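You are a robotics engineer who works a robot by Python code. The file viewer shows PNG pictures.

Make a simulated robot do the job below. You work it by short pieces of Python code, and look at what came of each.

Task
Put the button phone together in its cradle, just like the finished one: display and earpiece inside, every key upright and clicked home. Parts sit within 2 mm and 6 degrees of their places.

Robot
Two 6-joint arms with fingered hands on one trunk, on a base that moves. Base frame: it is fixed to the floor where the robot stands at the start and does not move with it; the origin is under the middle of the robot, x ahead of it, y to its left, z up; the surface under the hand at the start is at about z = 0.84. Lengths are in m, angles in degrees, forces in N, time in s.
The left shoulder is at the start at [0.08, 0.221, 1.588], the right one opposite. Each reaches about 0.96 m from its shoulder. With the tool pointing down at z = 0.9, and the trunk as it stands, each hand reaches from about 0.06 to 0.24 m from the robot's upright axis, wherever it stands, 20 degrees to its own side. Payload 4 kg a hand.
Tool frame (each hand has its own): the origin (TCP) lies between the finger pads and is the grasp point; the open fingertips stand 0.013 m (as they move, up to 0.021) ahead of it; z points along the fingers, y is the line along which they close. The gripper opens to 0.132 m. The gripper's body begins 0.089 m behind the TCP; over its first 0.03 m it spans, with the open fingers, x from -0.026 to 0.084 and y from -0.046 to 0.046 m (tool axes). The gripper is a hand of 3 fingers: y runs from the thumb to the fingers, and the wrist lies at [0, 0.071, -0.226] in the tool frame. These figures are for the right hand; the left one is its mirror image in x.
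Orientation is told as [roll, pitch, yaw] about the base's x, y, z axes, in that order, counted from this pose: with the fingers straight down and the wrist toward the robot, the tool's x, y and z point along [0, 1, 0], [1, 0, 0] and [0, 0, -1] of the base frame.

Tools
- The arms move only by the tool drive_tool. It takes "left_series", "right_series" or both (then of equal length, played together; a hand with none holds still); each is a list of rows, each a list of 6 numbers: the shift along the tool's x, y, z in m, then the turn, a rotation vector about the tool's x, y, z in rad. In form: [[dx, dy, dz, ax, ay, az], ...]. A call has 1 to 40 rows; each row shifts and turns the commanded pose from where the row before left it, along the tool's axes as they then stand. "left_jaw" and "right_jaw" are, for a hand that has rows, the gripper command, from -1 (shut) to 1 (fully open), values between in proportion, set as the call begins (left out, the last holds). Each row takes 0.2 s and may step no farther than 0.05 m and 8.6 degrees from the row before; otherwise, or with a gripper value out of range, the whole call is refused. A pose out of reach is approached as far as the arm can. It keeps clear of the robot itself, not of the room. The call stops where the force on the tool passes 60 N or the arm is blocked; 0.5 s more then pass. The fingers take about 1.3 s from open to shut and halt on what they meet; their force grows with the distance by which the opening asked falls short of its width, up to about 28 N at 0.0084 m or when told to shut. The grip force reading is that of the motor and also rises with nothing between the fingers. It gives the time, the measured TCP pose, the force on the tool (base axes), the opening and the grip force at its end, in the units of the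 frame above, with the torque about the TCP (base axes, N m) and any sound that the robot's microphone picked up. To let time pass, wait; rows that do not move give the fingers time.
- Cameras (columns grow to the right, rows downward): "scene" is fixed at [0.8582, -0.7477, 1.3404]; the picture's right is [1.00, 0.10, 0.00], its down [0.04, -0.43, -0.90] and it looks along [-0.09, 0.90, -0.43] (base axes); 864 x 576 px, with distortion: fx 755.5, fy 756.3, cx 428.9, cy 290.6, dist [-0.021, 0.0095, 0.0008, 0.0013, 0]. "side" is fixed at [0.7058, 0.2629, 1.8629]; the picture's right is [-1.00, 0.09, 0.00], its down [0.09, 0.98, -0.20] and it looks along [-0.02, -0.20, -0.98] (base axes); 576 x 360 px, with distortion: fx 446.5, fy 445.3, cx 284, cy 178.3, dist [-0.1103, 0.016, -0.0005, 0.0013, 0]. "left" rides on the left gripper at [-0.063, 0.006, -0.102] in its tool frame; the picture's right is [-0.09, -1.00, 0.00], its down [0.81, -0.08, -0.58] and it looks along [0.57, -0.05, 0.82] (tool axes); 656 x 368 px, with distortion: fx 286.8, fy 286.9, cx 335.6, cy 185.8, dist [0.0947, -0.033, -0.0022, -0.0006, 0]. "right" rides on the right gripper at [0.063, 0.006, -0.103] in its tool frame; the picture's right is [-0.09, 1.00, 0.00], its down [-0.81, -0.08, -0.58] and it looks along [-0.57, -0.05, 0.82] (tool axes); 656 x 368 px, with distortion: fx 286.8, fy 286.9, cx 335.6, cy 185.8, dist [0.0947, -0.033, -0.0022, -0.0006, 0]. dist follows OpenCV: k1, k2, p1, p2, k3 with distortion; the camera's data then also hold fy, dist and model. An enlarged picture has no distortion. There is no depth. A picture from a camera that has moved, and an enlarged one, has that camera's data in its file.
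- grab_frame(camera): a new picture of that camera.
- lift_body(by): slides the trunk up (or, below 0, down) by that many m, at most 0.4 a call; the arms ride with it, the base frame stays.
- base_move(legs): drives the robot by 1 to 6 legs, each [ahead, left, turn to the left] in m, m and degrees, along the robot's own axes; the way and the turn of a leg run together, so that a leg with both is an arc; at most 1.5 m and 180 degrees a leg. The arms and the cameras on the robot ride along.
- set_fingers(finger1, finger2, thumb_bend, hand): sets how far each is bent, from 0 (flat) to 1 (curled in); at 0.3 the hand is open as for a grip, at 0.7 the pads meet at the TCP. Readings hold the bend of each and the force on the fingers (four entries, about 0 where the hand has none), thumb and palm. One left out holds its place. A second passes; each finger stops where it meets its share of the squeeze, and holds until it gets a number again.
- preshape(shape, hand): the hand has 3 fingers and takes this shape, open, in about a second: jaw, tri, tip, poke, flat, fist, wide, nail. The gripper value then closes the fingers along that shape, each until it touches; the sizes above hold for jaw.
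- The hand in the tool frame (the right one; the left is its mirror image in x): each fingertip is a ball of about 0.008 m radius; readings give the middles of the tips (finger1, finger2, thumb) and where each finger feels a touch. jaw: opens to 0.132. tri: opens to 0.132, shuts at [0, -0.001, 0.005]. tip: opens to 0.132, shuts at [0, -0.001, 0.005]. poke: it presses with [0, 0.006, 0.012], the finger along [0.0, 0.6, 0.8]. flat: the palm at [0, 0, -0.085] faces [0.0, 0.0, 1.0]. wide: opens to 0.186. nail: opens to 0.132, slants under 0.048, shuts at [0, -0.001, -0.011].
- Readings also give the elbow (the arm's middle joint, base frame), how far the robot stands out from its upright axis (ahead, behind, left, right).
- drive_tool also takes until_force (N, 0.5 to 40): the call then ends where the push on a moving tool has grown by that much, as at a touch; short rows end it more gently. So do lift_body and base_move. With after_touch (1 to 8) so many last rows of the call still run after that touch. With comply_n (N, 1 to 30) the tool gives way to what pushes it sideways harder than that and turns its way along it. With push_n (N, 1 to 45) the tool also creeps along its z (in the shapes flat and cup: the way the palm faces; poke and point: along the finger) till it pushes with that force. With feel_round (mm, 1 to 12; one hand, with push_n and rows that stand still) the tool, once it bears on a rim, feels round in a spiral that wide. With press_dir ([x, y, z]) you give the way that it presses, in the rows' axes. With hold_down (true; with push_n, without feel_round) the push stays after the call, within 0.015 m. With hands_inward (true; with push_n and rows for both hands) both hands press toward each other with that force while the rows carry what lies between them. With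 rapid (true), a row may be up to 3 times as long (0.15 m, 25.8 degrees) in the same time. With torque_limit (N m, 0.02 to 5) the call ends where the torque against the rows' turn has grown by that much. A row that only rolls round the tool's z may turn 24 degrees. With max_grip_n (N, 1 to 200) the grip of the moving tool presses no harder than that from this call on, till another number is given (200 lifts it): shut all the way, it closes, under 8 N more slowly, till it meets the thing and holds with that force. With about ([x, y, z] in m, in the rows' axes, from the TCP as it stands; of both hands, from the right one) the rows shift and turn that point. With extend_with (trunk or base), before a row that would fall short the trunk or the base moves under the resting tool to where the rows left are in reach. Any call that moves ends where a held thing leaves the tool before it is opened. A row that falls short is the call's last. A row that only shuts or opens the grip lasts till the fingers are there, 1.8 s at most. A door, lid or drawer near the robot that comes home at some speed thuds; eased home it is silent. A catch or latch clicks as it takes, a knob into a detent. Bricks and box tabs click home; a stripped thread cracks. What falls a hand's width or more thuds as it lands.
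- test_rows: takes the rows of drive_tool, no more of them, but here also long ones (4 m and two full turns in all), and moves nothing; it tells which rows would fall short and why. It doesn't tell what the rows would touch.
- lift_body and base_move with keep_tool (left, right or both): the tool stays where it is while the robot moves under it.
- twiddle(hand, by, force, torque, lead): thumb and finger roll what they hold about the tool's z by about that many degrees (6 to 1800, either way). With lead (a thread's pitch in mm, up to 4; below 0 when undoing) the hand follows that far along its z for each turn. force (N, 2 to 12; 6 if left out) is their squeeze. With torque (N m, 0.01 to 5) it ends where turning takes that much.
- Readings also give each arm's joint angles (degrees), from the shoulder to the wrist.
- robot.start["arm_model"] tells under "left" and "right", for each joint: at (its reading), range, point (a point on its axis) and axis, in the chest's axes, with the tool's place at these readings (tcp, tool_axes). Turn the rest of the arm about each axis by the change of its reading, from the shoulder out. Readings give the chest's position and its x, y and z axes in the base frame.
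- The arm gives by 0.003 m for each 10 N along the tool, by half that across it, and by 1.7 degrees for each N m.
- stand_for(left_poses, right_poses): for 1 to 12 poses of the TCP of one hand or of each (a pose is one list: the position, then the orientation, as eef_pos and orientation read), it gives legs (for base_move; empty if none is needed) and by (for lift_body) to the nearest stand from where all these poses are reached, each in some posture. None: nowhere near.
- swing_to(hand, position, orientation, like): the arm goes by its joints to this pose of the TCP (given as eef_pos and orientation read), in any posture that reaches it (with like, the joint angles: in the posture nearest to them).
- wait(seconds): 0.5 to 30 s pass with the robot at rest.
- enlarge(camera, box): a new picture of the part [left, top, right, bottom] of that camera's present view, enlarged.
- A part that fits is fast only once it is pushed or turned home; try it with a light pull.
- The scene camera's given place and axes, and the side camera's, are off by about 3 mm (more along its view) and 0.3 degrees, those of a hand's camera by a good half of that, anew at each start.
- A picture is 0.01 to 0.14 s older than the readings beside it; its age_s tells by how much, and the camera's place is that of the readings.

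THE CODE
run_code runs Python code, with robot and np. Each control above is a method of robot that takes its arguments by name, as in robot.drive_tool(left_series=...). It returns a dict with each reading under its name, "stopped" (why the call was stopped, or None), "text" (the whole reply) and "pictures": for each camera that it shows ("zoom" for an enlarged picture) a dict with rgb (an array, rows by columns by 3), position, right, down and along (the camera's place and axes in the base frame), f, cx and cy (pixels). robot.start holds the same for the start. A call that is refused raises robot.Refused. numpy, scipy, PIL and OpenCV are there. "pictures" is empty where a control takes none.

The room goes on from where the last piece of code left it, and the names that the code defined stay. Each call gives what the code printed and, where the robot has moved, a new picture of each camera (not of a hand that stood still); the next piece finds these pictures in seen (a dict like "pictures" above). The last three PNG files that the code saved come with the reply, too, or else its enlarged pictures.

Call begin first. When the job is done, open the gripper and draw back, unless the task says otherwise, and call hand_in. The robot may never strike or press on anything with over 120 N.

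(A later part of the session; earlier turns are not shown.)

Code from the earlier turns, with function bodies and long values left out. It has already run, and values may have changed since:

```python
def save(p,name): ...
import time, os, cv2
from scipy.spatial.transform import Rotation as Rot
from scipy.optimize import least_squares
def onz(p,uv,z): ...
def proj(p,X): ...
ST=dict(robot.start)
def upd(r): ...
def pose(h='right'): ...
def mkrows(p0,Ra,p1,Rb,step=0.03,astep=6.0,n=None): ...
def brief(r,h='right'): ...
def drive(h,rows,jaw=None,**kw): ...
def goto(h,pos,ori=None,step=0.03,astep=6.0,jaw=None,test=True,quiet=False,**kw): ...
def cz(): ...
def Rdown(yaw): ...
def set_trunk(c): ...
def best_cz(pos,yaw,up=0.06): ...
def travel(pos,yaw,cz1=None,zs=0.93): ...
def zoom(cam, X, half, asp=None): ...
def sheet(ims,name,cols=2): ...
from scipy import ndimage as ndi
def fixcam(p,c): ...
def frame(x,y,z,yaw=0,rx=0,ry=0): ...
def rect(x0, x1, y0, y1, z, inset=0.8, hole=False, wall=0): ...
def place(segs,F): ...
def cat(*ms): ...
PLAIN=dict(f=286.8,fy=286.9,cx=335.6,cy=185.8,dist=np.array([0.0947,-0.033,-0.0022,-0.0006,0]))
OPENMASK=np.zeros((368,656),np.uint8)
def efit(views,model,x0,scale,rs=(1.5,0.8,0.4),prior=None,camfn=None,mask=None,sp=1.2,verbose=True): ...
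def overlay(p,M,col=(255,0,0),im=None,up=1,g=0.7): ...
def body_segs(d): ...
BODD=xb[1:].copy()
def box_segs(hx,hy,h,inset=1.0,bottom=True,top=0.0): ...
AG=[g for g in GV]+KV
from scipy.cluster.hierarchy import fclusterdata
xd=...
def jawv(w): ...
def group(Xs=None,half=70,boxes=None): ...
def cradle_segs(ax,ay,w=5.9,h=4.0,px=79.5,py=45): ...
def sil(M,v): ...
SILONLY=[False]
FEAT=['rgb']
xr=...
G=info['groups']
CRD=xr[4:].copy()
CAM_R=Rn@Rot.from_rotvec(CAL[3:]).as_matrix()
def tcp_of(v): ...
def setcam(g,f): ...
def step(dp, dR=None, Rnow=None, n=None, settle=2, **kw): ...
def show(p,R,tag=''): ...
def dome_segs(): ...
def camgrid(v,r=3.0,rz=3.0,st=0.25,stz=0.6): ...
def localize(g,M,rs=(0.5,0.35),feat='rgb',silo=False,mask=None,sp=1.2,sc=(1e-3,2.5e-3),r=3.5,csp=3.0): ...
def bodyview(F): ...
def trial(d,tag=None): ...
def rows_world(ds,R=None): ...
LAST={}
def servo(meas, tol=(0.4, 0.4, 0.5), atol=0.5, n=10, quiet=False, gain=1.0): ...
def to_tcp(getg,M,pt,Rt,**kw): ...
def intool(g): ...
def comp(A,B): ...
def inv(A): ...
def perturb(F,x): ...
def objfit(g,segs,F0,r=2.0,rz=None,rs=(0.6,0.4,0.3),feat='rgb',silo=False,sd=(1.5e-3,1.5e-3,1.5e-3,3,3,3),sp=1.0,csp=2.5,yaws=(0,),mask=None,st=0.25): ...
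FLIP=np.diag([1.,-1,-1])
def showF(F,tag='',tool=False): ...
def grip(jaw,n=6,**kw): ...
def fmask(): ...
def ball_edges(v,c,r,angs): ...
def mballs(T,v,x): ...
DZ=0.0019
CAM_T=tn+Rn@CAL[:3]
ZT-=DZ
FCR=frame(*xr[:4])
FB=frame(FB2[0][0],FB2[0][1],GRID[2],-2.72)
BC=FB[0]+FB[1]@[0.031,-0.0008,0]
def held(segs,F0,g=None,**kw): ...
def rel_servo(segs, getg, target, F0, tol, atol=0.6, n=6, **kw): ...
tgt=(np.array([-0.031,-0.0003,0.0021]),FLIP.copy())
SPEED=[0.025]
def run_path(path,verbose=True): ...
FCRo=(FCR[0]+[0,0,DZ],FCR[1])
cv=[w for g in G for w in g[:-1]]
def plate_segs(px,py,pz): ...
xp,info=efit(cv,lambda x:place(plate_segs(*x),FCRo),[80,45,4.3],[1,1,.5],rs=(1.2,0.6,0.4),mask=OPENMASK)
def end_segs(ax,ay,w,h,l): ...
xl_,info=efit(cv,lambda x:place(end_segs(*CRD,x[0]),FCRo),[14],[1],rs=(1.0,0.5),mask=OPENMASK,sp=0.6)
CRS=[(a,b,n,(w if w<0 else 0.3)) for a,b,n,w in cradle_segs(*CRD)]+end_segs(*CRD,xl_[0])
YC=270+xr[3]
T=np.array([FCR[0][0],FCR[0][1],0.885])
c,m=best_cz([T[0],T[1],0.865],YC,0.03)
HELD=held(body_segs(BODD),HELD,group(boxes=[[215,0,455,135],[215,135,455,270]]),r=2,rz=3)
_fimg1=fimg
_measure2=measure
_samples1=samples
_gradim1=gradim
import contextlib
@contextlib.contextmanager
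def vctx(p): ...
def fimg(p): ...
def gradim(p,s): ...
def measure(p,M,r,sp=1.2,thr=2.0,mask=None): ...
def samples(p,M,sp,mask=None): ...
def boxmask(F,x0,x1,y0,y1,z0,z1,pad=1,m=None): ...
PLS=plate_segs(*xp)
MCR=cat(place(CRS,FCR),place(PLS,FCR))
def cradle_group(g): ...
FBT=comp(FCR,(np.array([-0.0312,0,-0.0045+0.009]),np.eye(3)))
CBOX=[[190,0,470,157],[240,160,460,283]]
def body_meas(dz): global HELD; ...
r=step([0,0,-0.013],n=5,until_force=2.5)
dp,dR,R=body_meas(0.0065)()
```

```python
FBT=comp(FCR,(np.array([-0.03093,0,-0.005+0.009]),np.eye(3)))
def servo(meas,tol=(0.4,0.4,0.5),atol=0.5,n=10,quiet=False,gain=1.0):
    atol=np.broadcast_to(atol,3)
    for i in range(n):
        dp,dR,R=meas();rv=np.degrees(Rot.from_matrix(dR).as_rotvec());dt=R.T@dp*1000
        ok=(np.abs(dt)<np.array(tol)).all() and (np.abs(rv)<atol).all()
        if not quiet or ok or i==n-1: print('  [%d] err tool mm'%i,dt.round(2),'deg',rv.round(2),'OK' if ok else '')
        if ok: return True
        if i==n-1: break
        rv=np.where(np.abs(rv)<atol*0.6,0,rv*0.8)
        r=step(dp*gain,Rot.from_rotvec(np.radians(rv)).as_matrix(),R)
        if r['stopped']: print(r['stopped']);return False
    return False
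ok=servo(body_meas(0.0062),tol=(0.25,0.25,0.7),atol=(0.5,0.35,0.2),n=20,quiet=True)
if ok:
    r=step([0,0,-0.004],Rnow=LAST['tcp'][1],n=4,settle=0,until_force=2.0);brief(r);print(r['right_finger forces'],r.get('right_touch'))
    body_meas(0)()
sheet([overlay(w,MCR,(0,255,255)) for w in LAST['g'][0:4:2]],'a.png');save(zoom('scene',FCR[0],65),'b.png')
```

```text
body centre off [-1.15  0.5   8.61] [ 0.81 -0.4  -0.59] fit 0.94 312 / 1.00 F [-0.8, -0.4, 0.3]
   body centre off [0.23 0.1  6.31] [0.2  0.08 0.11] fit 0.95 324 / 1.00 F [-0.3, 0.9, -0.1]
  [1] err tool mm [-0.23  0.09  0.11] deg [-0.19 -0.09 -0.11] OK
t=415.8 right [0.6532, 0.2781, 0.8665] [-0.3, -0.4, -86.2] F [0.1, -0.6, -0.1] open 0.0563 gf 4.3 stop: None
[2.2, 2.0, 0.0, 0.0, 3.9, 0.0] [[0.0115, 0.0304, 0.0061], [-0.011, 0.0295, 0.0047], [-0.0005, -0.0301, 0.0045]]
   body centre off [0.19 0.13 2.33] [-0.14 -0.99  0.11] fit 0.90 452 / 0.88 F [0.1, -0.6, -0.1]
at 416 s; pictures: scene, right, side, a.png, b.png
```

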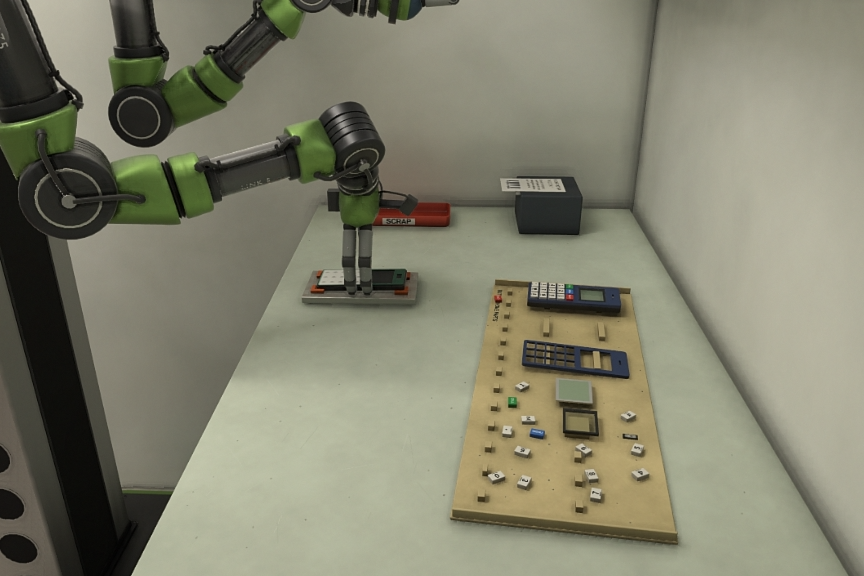

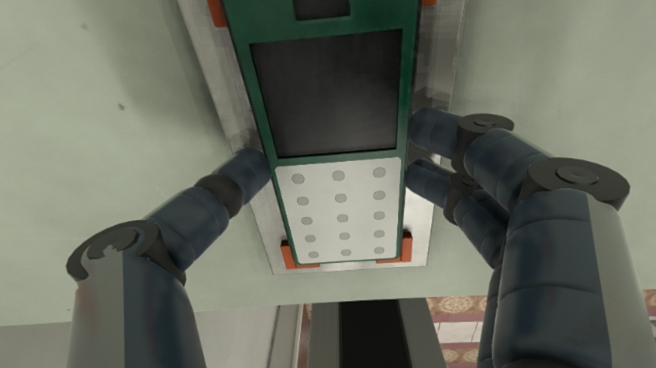

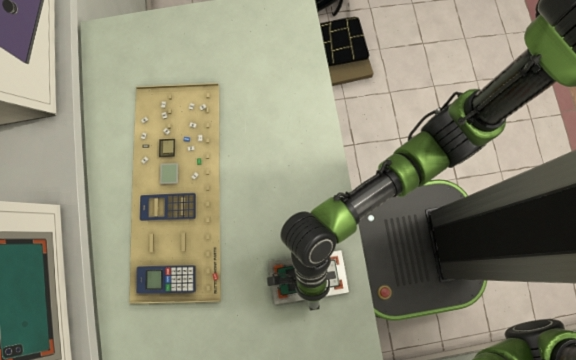

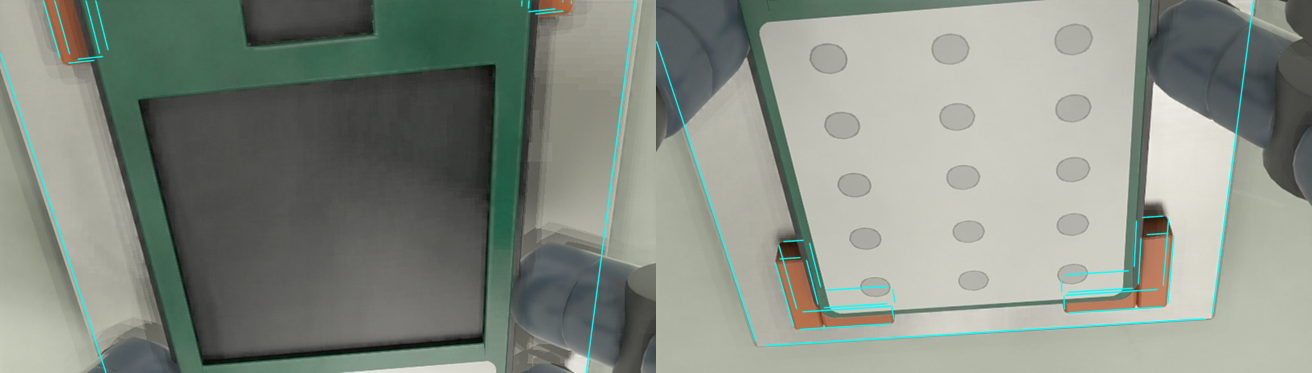

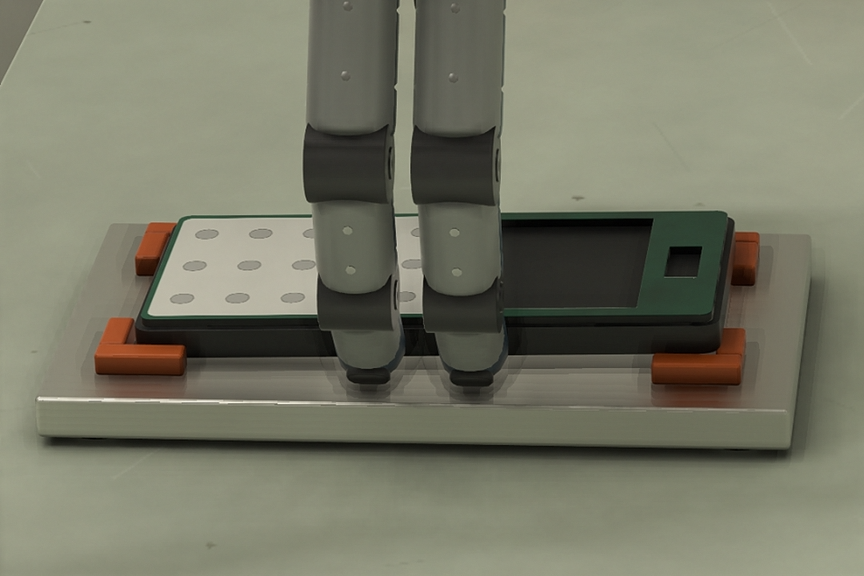

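```python
ex=FCR[1][:,0]
def bm():
    global HELD
    HELD=held(body_segs(BODD),HELD,group(boxes=CBOX),r=1.5,rz=2,rs=(1.2,0.8,0.4));return body_meas(0)()
bm()
r=step(-0.0011*ex,n=3);brief(r);print(r['right_finger forces']);bm()
save(zoom('scene',FCR[0],65),'b.png')
```

```text
held (0.88,285) [-31.49  -0.15   3.24] [ 0.15 -0.89 -0.03]
   body centre off [0.21 0.13 2.33] [-0.14 -0.99  0.11] fit 0.90 453 / 0.88 F [0.1, -0.6, -0.1]
t=416.9 right [0.6516, 0.2787, 0.8661] [-0.3, -0.4, -86.2] F [-0.2, 1.0, -0.4] open 0.0562 gf 4.3 stop: None
[2.0, 1.9, 0.1, 0.0, 4.4, 0.1]
held (1.00,279) [-31.17  -0.17   2.64] [ 0.62 -0.4  -0.22]
   body centre off [-0.33  0.    1.95] [0.08 0.17 0.22] fit 0.88 414 / 1.00 F [-0.2, 1.0, -0.4]
at 417 s; pictures: scene, side, b.png
```

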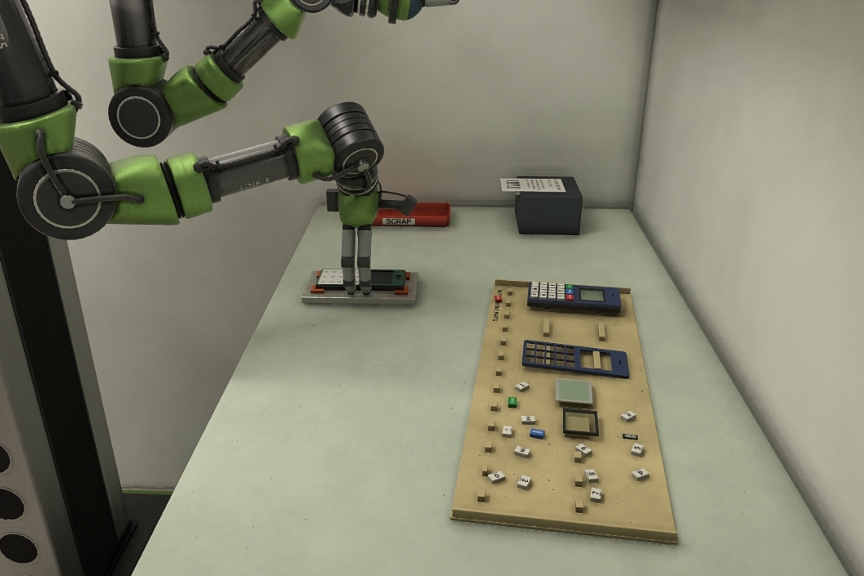

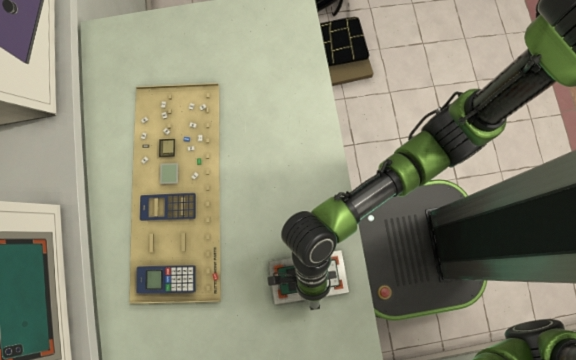

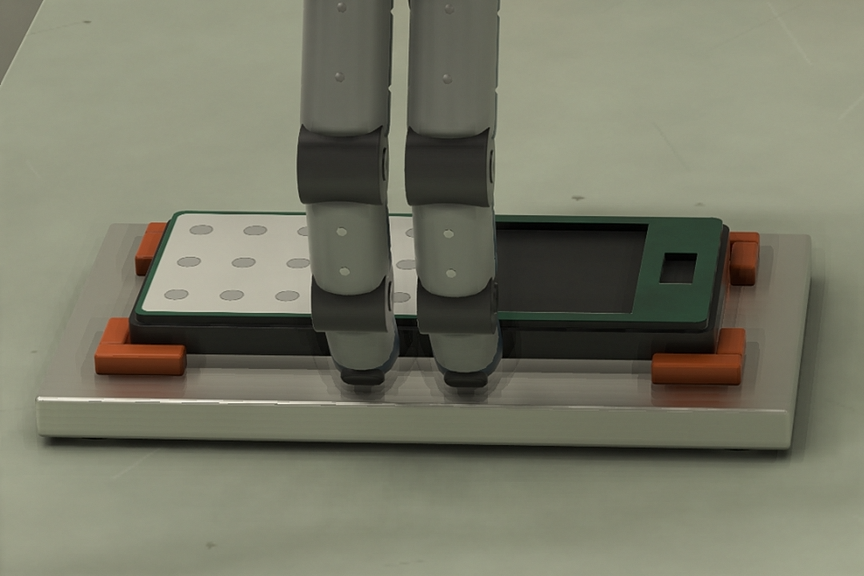

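```python
r=step([0,0,-0.004],n=6,settle=0,until_force=2.0);brief(r);print(r['right_finger forces'],r.get('right_touch'));bm()
r=grip(jawv(0.068),7);print([l for l in r['text'].split('\n') if 'sound' in l or 'heard' in l])
step([0,0,0.012],n=3);grip(jawv(0.09),4);step([0.012,0,0.018],n=3)
g=group(boxes=[[190,0,470,157],[230,120,450,243]]);mk=fmask()
gt=intool(g);Fh,i1=objfit(gt,body_segs(BODD),comp(inv(tcp_of(g[0])),FBT),r=3,mask=mk)
gc=cradle_group(g);info=localize(gc,MCR,mask=boxmask(Fh,-34.5,97,-29.8,29.8,-9,-2,1,mk),sp=0.8,csp=1.5,r=2.5)
FP=comp(tcp_of(gc[0]),Fh);showF(comp(inv(FBT),FP),'body vs seat');print(i1['inl'],info['inl'])
save(zoom('scene',FCR[0],65),'b.png')
```

```text
t=418.1 right [0.6531, 0.2796, 0.8666] [-0.3, -0.4, -86.2] F [-0.9, 0.1, -0.6] open 0.0566 gf 4.0 stop: stopped in row 3 (right hand): the force on the tool changed by as much as was asked; the commanded pose now lies on the row's line, as far along as the tool got
[2.2, 2.1, 0.1, 0.0, 4.0, 0.0] [[0.0122, 0.0301, 0.0056], [-0.0116, 0.03, 0.0046], [0.0002, -0.0294, 0.0043]]
held (1.00,279) [-31.17  -0.11   2.6 ] [ 0.55 -0.35 -0.23]
   body centre off [-0.66  0.29  2.18] [ 0.08 -0.07  0.1 ] fit 0.96 405 / 1.00 F [-0.9, 0.1, -0.6]
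grip: open 0.0671 gf 0.2 [0.0, 0.0, 0.1, 0.0, 0.0, 0.1] F [0.2, -0.1, 0.1] [[0.0121, 0.0419, 0.0051], [-0.0116, 0.0411, 0.0054], [0.0006, -0.043, 0.004]] None
[]
grip: open 0.0891 gf 0.2 [0.0, 0.0, 0.0, 0.1, 0.2, 0.0] F [-0.8, 0.7, -0.6] [[0.0113, 0.0526, 0.0062], [-0.0113, 0.0522, 0.0049], [-0.0003, -0.0541, 0.004]] None
body vs seat [-0.55  0.41 -1.03] [ 0.13 -0.07 -0.09]
0.9915492957746479 0.9787234042553191
at 424 s; pictures: scene, right, side, b.png
```

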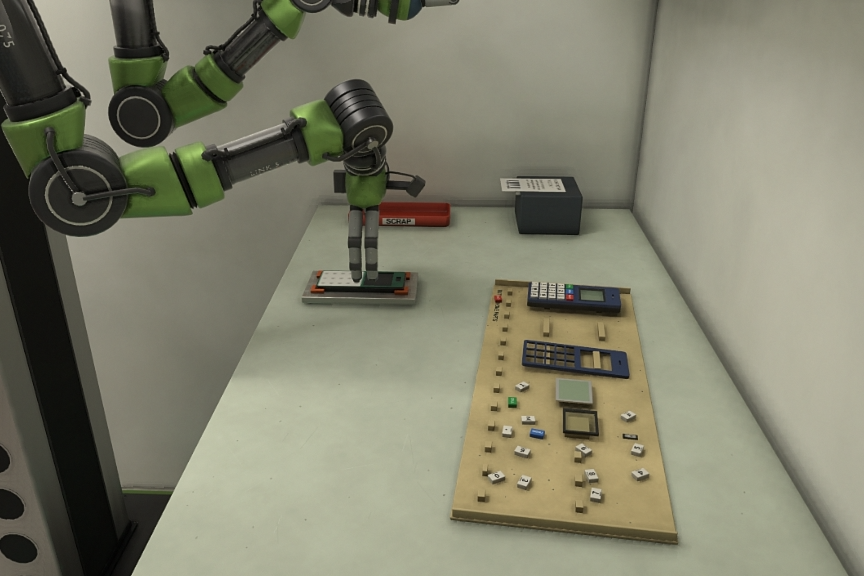

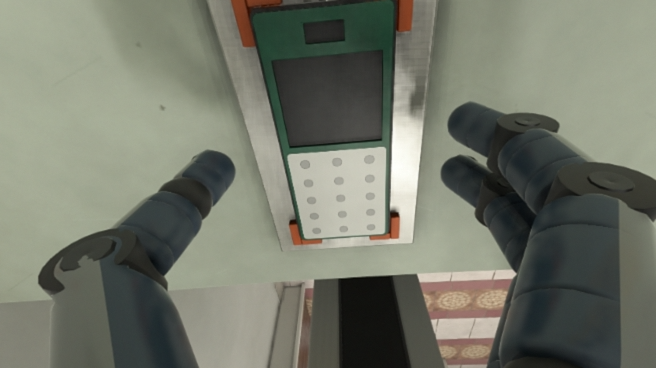

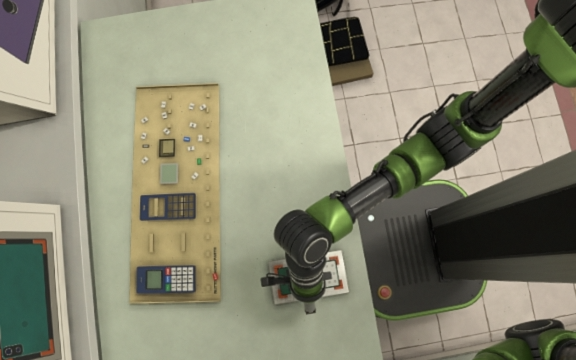

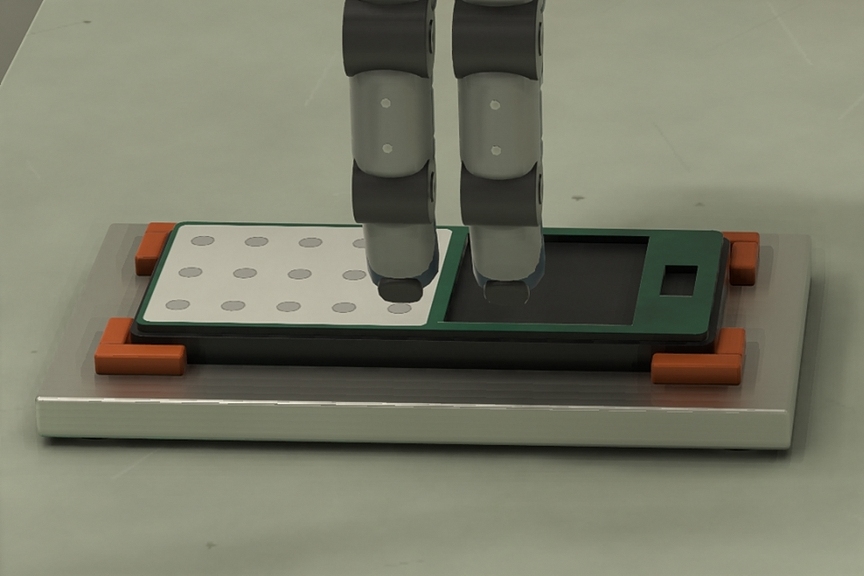

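```python
FP=frame(FP[0][0],FP[0][1],FP[0][2],Rot.from_matrix(FP[1]).as_euler('xyz',degrees=True)[2]);showF(FP,'phone')
MP=place(body_segs(BODD),FP);YC=270+Rot.from_matrix(FP[1]).as_euler('xyz',degrees=True)[2]
def P_(x,y,z): return FP[0]+FP[1]@np.array([x,y,z])/1000
upd(robot.preshape(shape='nail',hand='right'));grip(jawv(0.032),7,max_grip_n=5)
goto('right',P_(5,0,10),Rdown(YC))
PBOX=[[200,0,470,151],[225,120,445,243]]
def phone_tcp(M=None,**kw):
    g=group(boxes=PBOX);info=localize(g,M or MP,mask=fmask(),**kw);p,R=tcp_of(g[0]);LAST['g']=g;LAST['tcp']=(p,R);LAST['info']=info
    rel=comp(inv(FP),(p,R));e=Rot.from_matrix(rel[1]@FLIP).as_euler('xyz',degrees=True)
    print('  tcp in phone',(rel[0]*1000).round(2),e.round(2),'fit %.2f'%info['inl'],'F',ST['right_force'],ST['right_finger forces']);return rel
servo(to_tcp(lambda:group(boxes=PBOX),MP,P_(5,0,4),Rdown(YC),mask=fmask()),tol=(1.5,0.7,1.0),atol=0.3,quiet=True)
r=step([0,0,-0.008],n=12,settle=0,until_force=1.5);upd(robot.wait(seconds=0.6));phone_tcp()
for i in range(4):
    r=step([0,0,-0.0004],n=1,settle=3);phone_tcp();print(r.get('right_touch'))
step([0,0,0.004]);grip(jawv(0.005),6)
r=step([0,0,-0.008],n=12,settle=0,until_force=1.5);upd(robot.wait(seconds=0.6));phone_tcp()
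for i in range(4):
    r=step([0,0,-0.0004],n=1,settle=3);phone_tcp();print(r.get('right_touch'),r['right_fingertips'])
sheet([overlay(w,MP) for w in LAST['g']],'a.png')
step([0,0,0.01]);
```

```text
phone [620.98 278.39 860.34] [0.   0.   3.46]
grip: open 0.0312 gf 0.1 [0.0, 0.0, 0.1, 0.0, 0.1, 0.0] F [-0.5, -0.3, -1.0] [[0.0122, 0.0236, -0.0106], [-0.0118, 0.023, -0.0109], [-0.0002, -0.0246, -0.0118]] None
t=428.9 right [0.6289, 0.2784, 0.8703] [-0.3, -0.4, -86.2] F [0.0, 0.1, -0.9] open 0.0312 gf 0.0 stop: None
  [1] err tool mm [0.63 0.5  0.38] deg [-0.13  0.18  0.18] OK
  tcp in phone [ 4.09 -0.33 -1.44] [ 0.13 -0.17 -0.18] fit 0.93 F [0.6, 0.3, -0.2] [0.1, 0.0, 0.0, 0.0, 0.4, 0.0]
  tcp in phone [ 4.02  0.24 -1.8 ] [ 0.14 -0.17 -0.33] fit 0.94 F [-0.5, -0.3, 0.8] [0.0, 0.0, 0.0, 0.0, 0.7, 0.0]
[None, None, [-0.0035, -0.0255, -0.002]]
  tcp in phone [ 4.06  0.22 -2.06] [ 0.2  -0.16 -0.21] fit 0.94 F [0.8, 0.5, 1.4] [0.1, 0.1, 0.1, 0.0, 1.3, 0.0]
[None, None, [-0.0039, -0.0249, -0.0018]]
  tcp in phone [ 4.04  0.14 -1.8 ] [ 0.23 -0.16 -0.2 ] fit 0.96 F [-0.1, -0.1, 1.0] [0.0, 0.0, 0.0, 0.0, 2.0, 0.0]
[None, None, [-0.0041, -0.0243, -0.002]]
  tcp in phone [ 4.07  0.44 -2.02] [ 0.33 -0.18 -0.18] fit 0.94 F [0.8, -0.2, 3.8] [0.1, 0.0, 0.1, 0.1, 3.9, 0.0]
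[None, None, [-0.0035, -0.0243, -0.0021]]
grip: open 0.0047 gf 0.1 [0.0, 0.0, 0.0, 0.1, 0.0, 0.1] F [-0.3, -0.3, -0.5] [[0.011, 0.0106, -0.0113], [-0.0119, 0.01, -0.0108], [-0.0004, -0.0106, -0.0117]] None
  tcp in phone [ 4.51  0.54 -1.41] [ 0.17 -0.18 -0.18] fit 0.92 F [0.0, 0.3, 1.7] [0.0, 0.1, 0.0, 0.0, 1.2, 0.1]
  tcp in phone [ 4.47  0.5  -1.5 ] [ 0.13 -0.16 -0.2 ] fit 0.99 F [0.2, 1.0, 1.3] [0.0, 0.0, 0.1, 0.1, 1.4, 0.1]
[None, None, [-0.002, -0.0091, -0.0018]] [[0.011, 0.0106, -0.0113], [-0.0119, 0.01, -0.0108], [-0.0004, -0.0106, -0.0117]]
  tcp in phone [ 4.47  0.14 -1.75] [ 0.14 -0.15 -0.18] fit 0.94 F [0.0, 0.4, 0.8] [0.1, 0.0, 0.0, 0.0, 0.8, 0.0]
[None, None, [-0.0021, -0.0101, -0.0022]] [[0.011, 0.0106, -0.0113], [-0.0119, 0.01, -0.0108], [0.0001, -0.0109, -0.0118]]
  tcp in phone [ 4.45  0.69 -1.52] [ 0.18 -0.16 -0.19] fit 0.94 F [0.8, 1.1, 2.8] [0.0, 0.0, 0.0, 0.0, 2.3, 0.0]
[None, None, [-0.0015, -0.0095, -0.0024]] [[0.011, 0.0106, -0.0113], [-0.0119, 0.01, -0.0108], [-0.0002, -0.0101, -0.0124]]
  tcp in phone [ 4.46  1.   -1.71] [ 0.21 -0.18 -0.19] fit 0.94 F [0.2, 0.3, 3.3] [0.0, 0.0, 0.0, 0.1, 3.5, 0.0]
[None, None, [-0.0023, -0.0093, -0.0021]] [[0.011, 0.0106, -0.0113], [-0.0119, 0.01, -0.0108], [-0.0002, -0.0101, -0.0124]]
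at 447 s; pictures: scene, right, side, a.png
```

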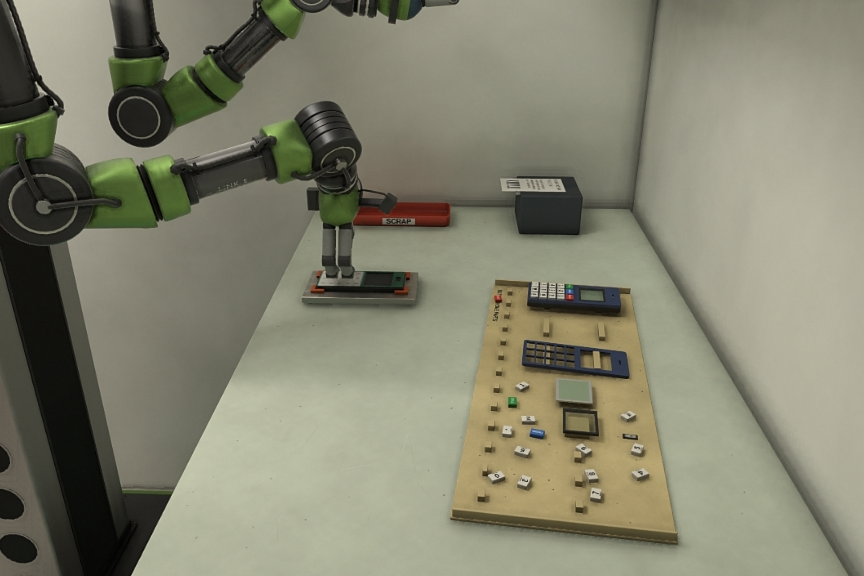

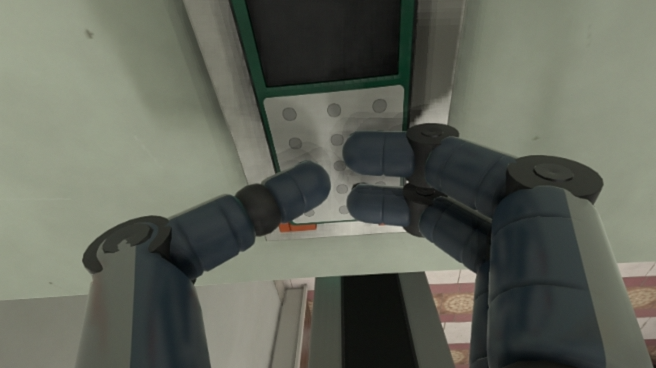

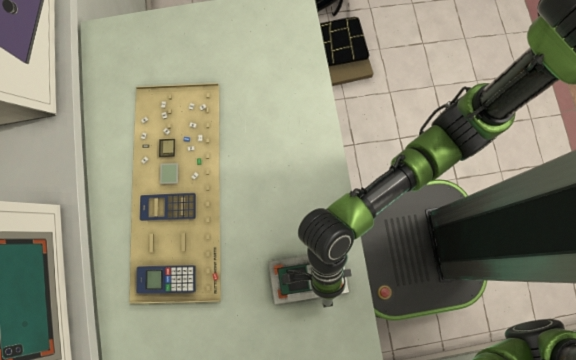

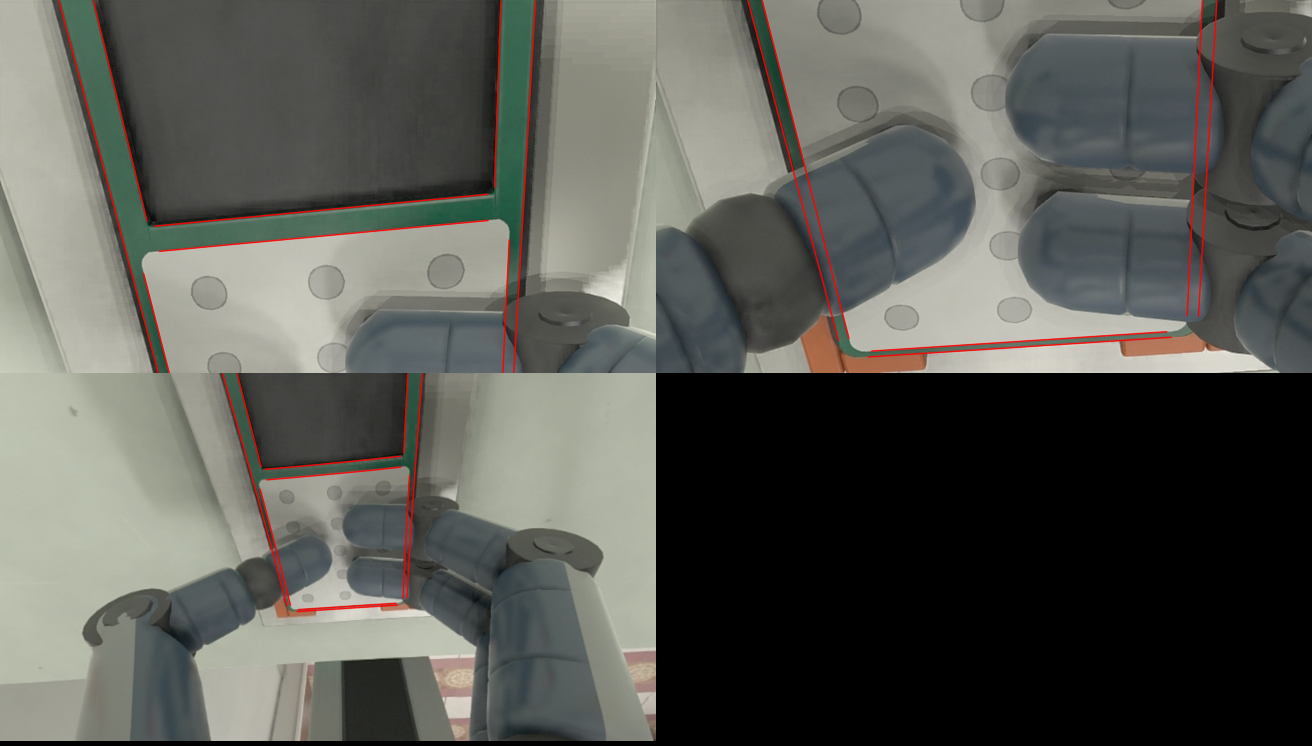

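```python
def touch_avg(n=8):
    T=[];Fz=[];tips=[]
    for i in range(n):
        r=upd(robot.wait(seconds=0.5));t=r.get('right_touch')
        if t: T.append([[np.nan]*3 if a is None else a for a in t])
        Fz.append(r['right_finger forces'])
    import warnings
    with warnings.catch_warnings():
        warnings.simplefilter('ignore')
        if T: print('   touch',(np.nanmean(T,0)*1000).round(1).tolist(),'sd',(np.nanstd(T,0)*1000).round(1).tolist())
    print('   forces',np.mean(Fz,0).round(1),'tips',(np.array(r['right_fingertips'])*1000).round(1).tolist())
for ax,ay in((0,2.5),(0,-2.5),(5,2.5),(5,-2.5),(2.5,0)):
    Rt=Rdown(YC)@Rot.from_euler('xy',[ax,ay],degrees=True).as_matrix()
    goto('right',P_(2,0,3),Rt,quiet=True)
    r=step([0,0,-0.008],n=12,settle=0,until_force=1.5);r=step([0,0,-0.0006],n=1,settle=3);print('tilt',ax,ay);phone_tcp();touch_avg(6)
    step([0,0,0.005])
goto('right',P_(5,0,15),Rdown(YC))
```

```text
tilt 0 2.5
  tcp in phone [ 3.59  1.24 -0.66] [ 0.13 -2.5  -0.23] fit 0.93 F [0.1, -0.5, -1.3] [0.1, 0.1, 0.0, 0.1, 0.1, 0.1]
   forces [0.1 0.  0.  0.  0.1 0. ] tips [[11.0, 10.6, -11.3], [-11.9, 10.0, -10.8], [0.2, -11.1, -11.8]]
tilt 0 -2.5
  tcp in phone [ 3.66  1.44 -1.76] [-0.07  2.58  0.3 ] fit 0.94 F [0.4, 0.1, 3.4] [0.0, 0.1, 0.0, 0.0, 2.7, 0.0]
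   touch [[nan, nan, nan], [nan, nan, nan], [4.8, -8.9, -1.9]] sd [[nan, nan, nan], [nan, nan, nan], [0.1, 0.3, 0.4]]
   forces [0.1 0.  0.  0.  3.2 0. ] tips [[12.5, 9.3, -11.2], [-11.9, 10.0, -10.8], [0.4, -12.4, -12.3]]
tilt 5 2.5
  tcp in phone [ 1.99  0.3  -1.38] [ 4.96 -2.57 -0.16] fit 0.88 F [-0.5, 0.5, -0.3] [0.0, 0.1, 0.0, 0.0, 0.1, 0.1]
   forces [0.  0.1 0.  0.  0.1 0. ] tips [[12.5, 9.3, -11.2], [-11.4, 11.4, -10.8], [0.4, -12.4, -12.3]]
tilt 5 -2.5
  tcp in phone [ 2.9   1.05 -1.54] [ 5.22  2.54 -0.14] fit 0.99 F [0.2, 0.8, 1.0] [1.0, 0.1, 0.0, 0.0, 0.0, 0.1]
   touch [[12.7, 11.9, -3.1], [nan, nan, nan], [nan, nan, nan]] sd [[0.6, 0.2, 0.5], [nan, nan, nan], [nan, nan, nan]]
   forces [1. 0. 0. 0. 0. 0.] tips [[12.5, 9.3, -11.2], [-11.4, 11.4, -10.8], [0.4, -12.4, -12.3]]
tilt 2.5 0
  tcp in phone [ 3.27  0.84 -1.58] [2.51 0.3  0.22] fit 0.94 F [0.7, 0.9, 0.2] [0.0, 0.0, 0.0, 0.0, 1.1, 0.1]
   touch [[nan, nan, nan], [nan, nan, nan], [3.0, -9.8, -1.4]] sd [[nan, nan, nan], [nan, nan, nan], [0.8, 0.6, 0.5]]
   forces [0.  0.  0.1 0.  0.8 0.1] tips [[11.7, 10.5, -11.3], [-11.4, 11.4, -10.8], [0.5, -10.4, -12.5]]
t=486.1 right [0.6264, 0.2771, 0.8754] [0.3, -0.1, -86.7] F [0.8, 0.1, 0.2] open 0.0053 gf 0.0 stop: None
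at 486 s; pictures: scene, right, side, 1002_zoom.png, 1014_zoom.png, 1015_zoom.png
```

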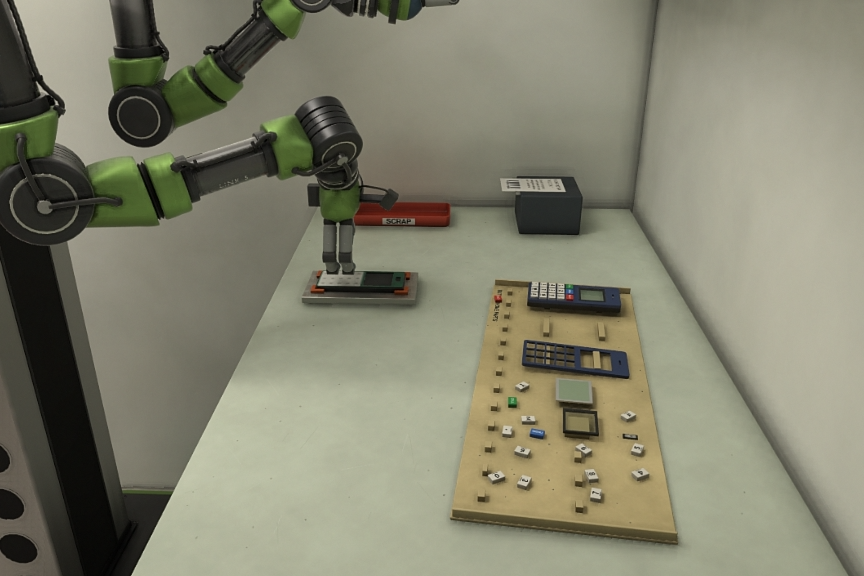

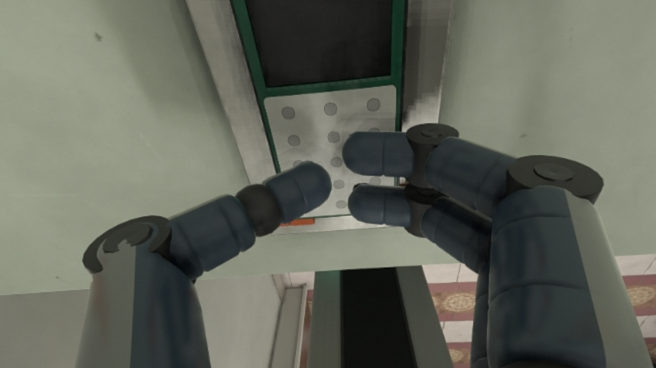

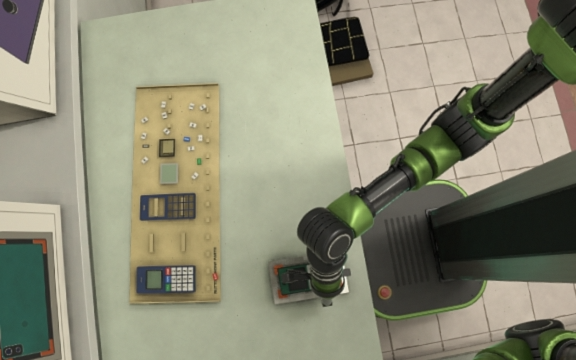

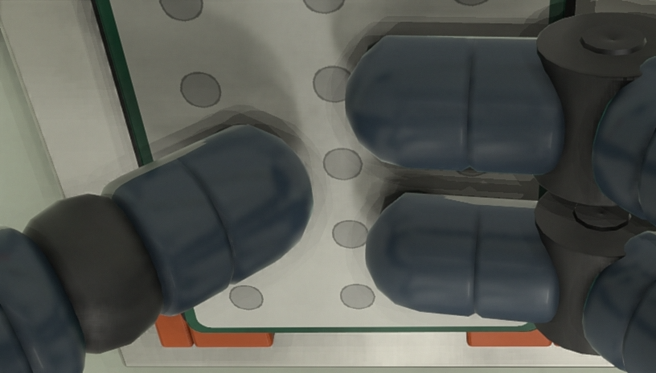

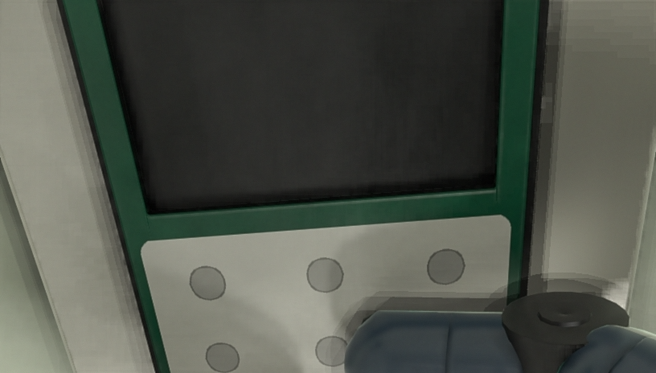

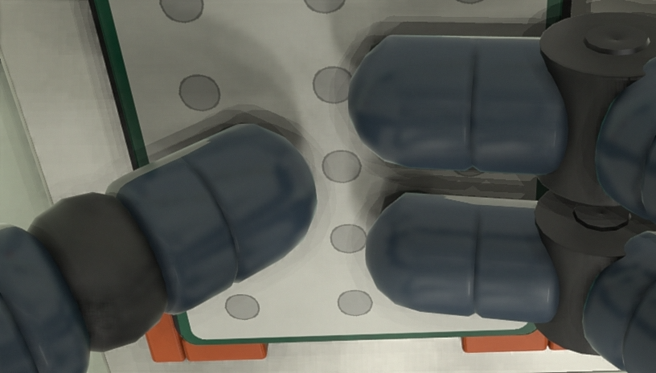

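```python
SPEED[0]=0.025
DSEG=box_segs(xd[4],xd[5],xd[6])+rect(-xd[7],xd[7],-xd[8],xd[8],0,2.0)
FD=frame(*xd[:4])
tgtD=(np.array([0.0,-0.0024,-0.0031]),FLIP.copy())
Tg=comp(FD,inv(tgtD));show(*Tg)
grip(jawv(0.0425),5,max_grip_n=3)
travel(Tg[0]+[0,0,0.012],270+xd[3],best_cz(Tg[0],270+xd[3],0.05)[0],zs=0.89)
DBOX=[[225,75,445,199],[225,130,445,254]]
def dview(): return group(boxes=DBOX)
F0=comp(inv(pose()),FD)
F=held(DSEG,F0,dview(),r=3,rz=3)
t2=(tgtD[0]+[0,0,0.005],tgtD[1])
rel_servo(DSEG,dview,t2,F,(0.8,0.6,0.8),atol=0.4,r=2.5,rz=2.5,n=6)
sheet([overlay(w,place(DSEG,LAST['rel'])) for w in LAST['gt']]+[zoom('scene',FD[0],50)['rgb'][100:473,100:756]],'a.png')
```

```text
[952.17  12.19 849.34] [  0.     0.   -93.24]
grip: open 0.0423 gf 0.0 [0.1, 0.1, 0.0, 0.0, 0.0, 0.0] F [1.6, 0.1, -0.3] [[0.0124, 0.0283, -0.0106], [-0.0119, 0.0297, -0.0108], [0.0006, -0.0301, -0.0112]] None
['trunk 1.34', '20 rows'] [0.951, 0.0101, 0.858] [-0.4, 0.2, -93.3] [9.9, 46.2, 0.0, 46.6, 40.3, -94.2, 89.6] open 0.0423
held (0.71,378) [ 3.04 -3.02  2.65] [ 0.03 -0.14 -0.01]
held (0.71,374) [ 3.04 -3.02  2.66] [ 0.01 -0.14  0.  ]
held (0.68,360) [-0.74 -2.4   3.74] [ 0.5   0.89 -0.43]
held (0.63,345) [ 0.17 -1.97  1.73] [0.53 0.37 0.08]
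held (0.66,354) [-0.04 -2.07  2.29] [-0.04  0.22  0.18]
  [3] err tool mm [-0.03  0.33  0.39] deg [-0.02  0.22  0.18] OK
at 497 s; pictures: scene, right, left, side, a.png
```

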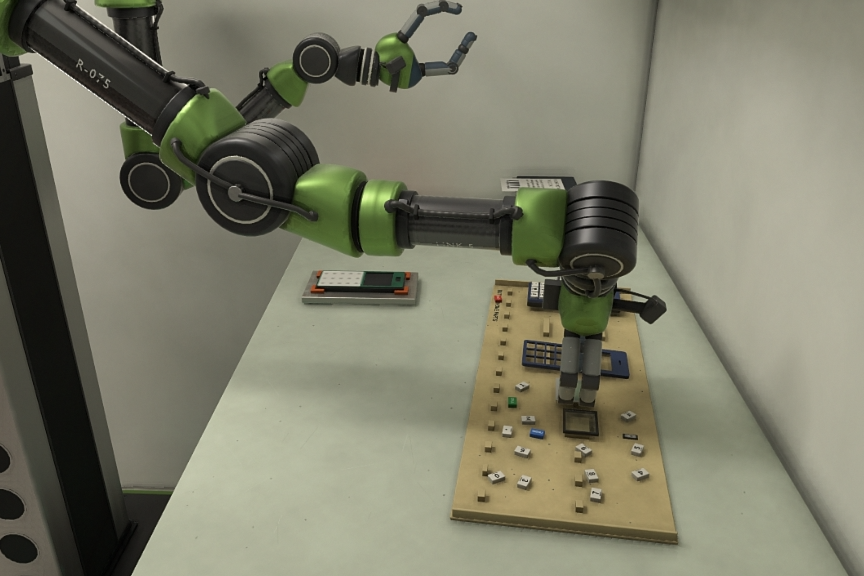

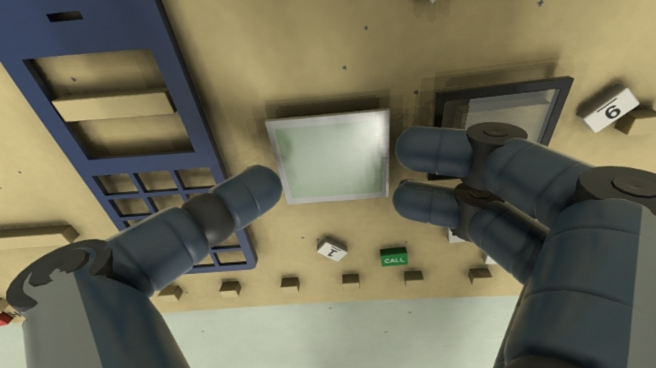

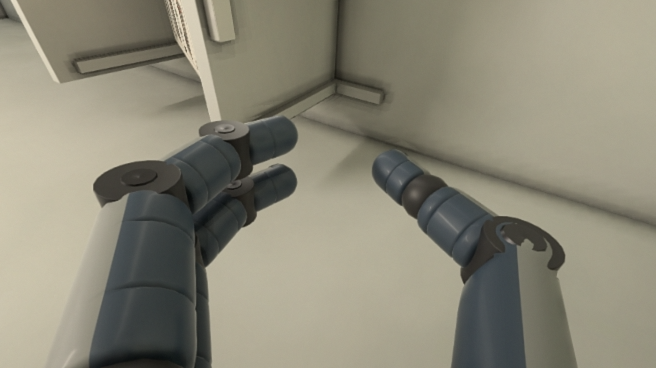

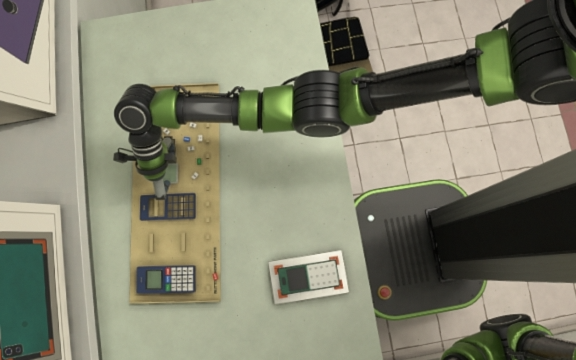

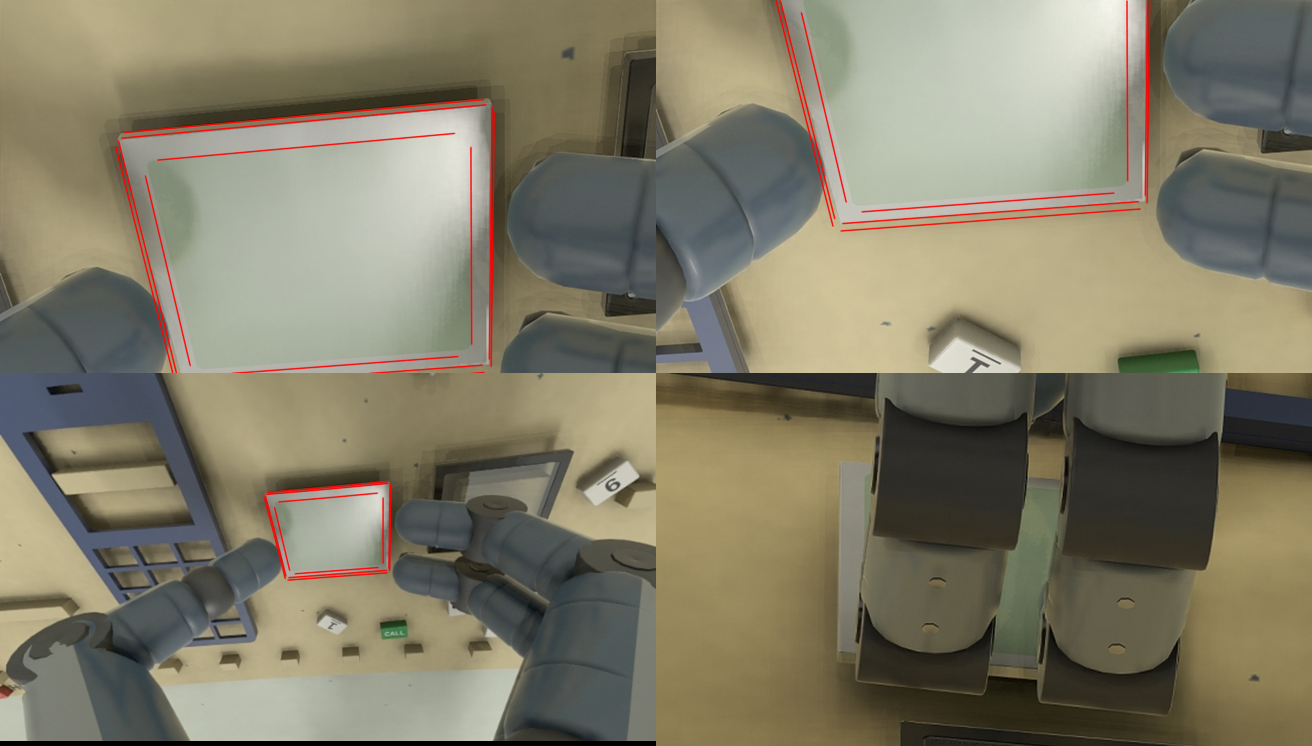

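```python
def specks(p,z=None,th=0.08):
    im=cv2.GaussianBlur(p['rgb'].astype(np.float32),(0,0),0.8)+1
    ppm=p['f']/150.;k=int(ppm*4.5)|1;k=min(max(k,7),41)
    bg=cv2.medianBlur(p['rgb'],k).astype(np.float32)+1
    tan=(bg[...,2]/bg[...,0]<0.76)&(bg[...,1]/bg[...,0]>0.8)&(bg[...,1]/bg[...,0]<1.0)&(bg[...,0]>55)
    # chroma contrast ignores shadows
    d=cv2.GaussianBlur(im[...,2]/im[...,0],(0,0),0.7)-bg[...,2]/bg[...,0]
    dl=1-im[...,0]/bg[...,0]
    m=(d>0.055)&(dl>th);lab,n=ndi.label(m);out=[]
    for i,sl in enumerate(ndi.find_objects(lab)):
        h,w=sl[0].stop-sl[0].start,sl[1].stop-sl[1].start
        if max(h,w)>3.6*ppm or h*w<4: continue
        pad=int(ppm*0.4)+2;y0,y1,x0,x1=sl[0].start-pad,sl[0].stop+pad,sl[1].start-pad,sl[1].stop+pad
        if y0<0 or x0<0 or y1>m.shape[0] or x1>m.shape[1]: continue
        Q=im[y0:y1,x0:x1];ring=np.concatenate([Q[0],Q[-1],Q[:,0],Q[:,-1]])
        if not tan[y0:y1,x0:x1].all() or (ring[:,2]/ring[:,0]).max()>0.80 or ring[:,0].std()/ring[:,0].mean()>0.10: continue
        mm=lab[y0:y1,x0:x1]==i+1;dd=dl[y0:y1,x0:x1];pk=(dd*mm).max()
        if pk<0.13: continue
        wgt=np.clip(dd-0.35*pk,0,None)*ndi.binary_dilation(mm);yy,xx=np.mgrid[y0:y1,x0:x1]
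        out.append(((xx*wgt).sum()/wgt.sum(),(yy*wgt).sum()/wgt.sum()))
    return out
pts=[]
for gi,g in enumerate(AG):
    for w in g[:-1]:
        for uv in specks(w):
            X=onz(w,uv,ZT+DZ)
            if 0.82<X[0]<1.06: pts.append((X[0],X[1],gi))
pts=np.array(pts);lab=fclusterdata(pts[:,:2],0.0007,'distance');L=[]
for i in np.unique(lab):
    q=pts[lab==i]
    if len(set(q[:,2]))>=2: L.append([*np.median(q[:,:2],0),ZT])
LM=np.array(L);print(len(pts),len(LM))
TB=[[130,0,350,123],[330,0,550,123],[200,105,460,251],[205,225,455,365]]
def tray_loc(g,verbose=True):
    ob=[(w,np.array(uv)) for w in g[:-1] for uv in specks(w)]
    X=np.array([onz(w,uv,ZT) for w,uv in ob])
    D=LM[None,:,:2]-X[:,None,:2];cand=D[np.linalg.norm(D,axis=2)<0.006]
    if len(cand)==0: raise RuntimeError('no specks')
    sc=[(np.linalg.norm(D-c,axis=2).min(1)<0.0016).sum() for c in cand];c=cand[int(np.argmax(sc))]
    dd=np.linalg.norm(D-c,axis=2);ix=dd.argmin(1);ok=dd.min(1)<0.0022
    def f(e):
        o=np.concatenate([(proj(fixcam(w,e),LM[j])[0]-uv)/0.4 for (w,uv),j,k in zip(ob,ix,ok) if k]);o=np.sign(o)*2*np.sqrt(np.log1p((o/2)**2))
        return np.r_[o,e/np.array([1.2e-3]*3+[2.5e-3]*3)]
    s=least_squares(lambda e:np.r_[np.concatenate([(proj(fixcam(w,e),LM[j])[0]-uv)/1.0 for (w,uv),j,k in zip(ob,ix,ok) if k]),e/np.array([1.2e-3]*3+[2.5e-3]*3)],np.zeros(6),x_scale=1e-3)
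    s=least_squares(f,s.x,x_scale=1e-3);setcam(g,fixcam(g[0],s.x))
    info=dict(n=len(set(ix[ok])),rms=float(np.sqrt(np.mean(s.fun[:-6]**2))*0.4),e=s.x)
    if verbose: print('  specks',info['n'],'rms %.2f'%info['rms'],(s.x*1000).round(1))
    return info
g=group(boxes=TB);tray_loc(g);T=tcp_of(g[0]);show(*T);showF(comp(inv(T),FD),'display in tool',True)
ims=[overlay(w,place(DSEG,FD)) for w in g[:-1]]
for im,w in zip(ims,g):
    for u in proj(w,LM):
        if np.abs(u).max()<2000: cv2.circle(im,(int(u[0]),int(u[1])),9,(0,0,255))
sheet(ims,'a.png')
```

```text
203 23
  specks 4 rms 0.04 [-0.6  1.  -0.6 -1.2  0.1 -1.2]
 [953.    12.47 856.84] [ -1.06   0.67 -93.87]
display in tool [-0.76 -2.01  4.44] [-0.68 -1.05  0.62]
at 497 s; pictures: a.png
```

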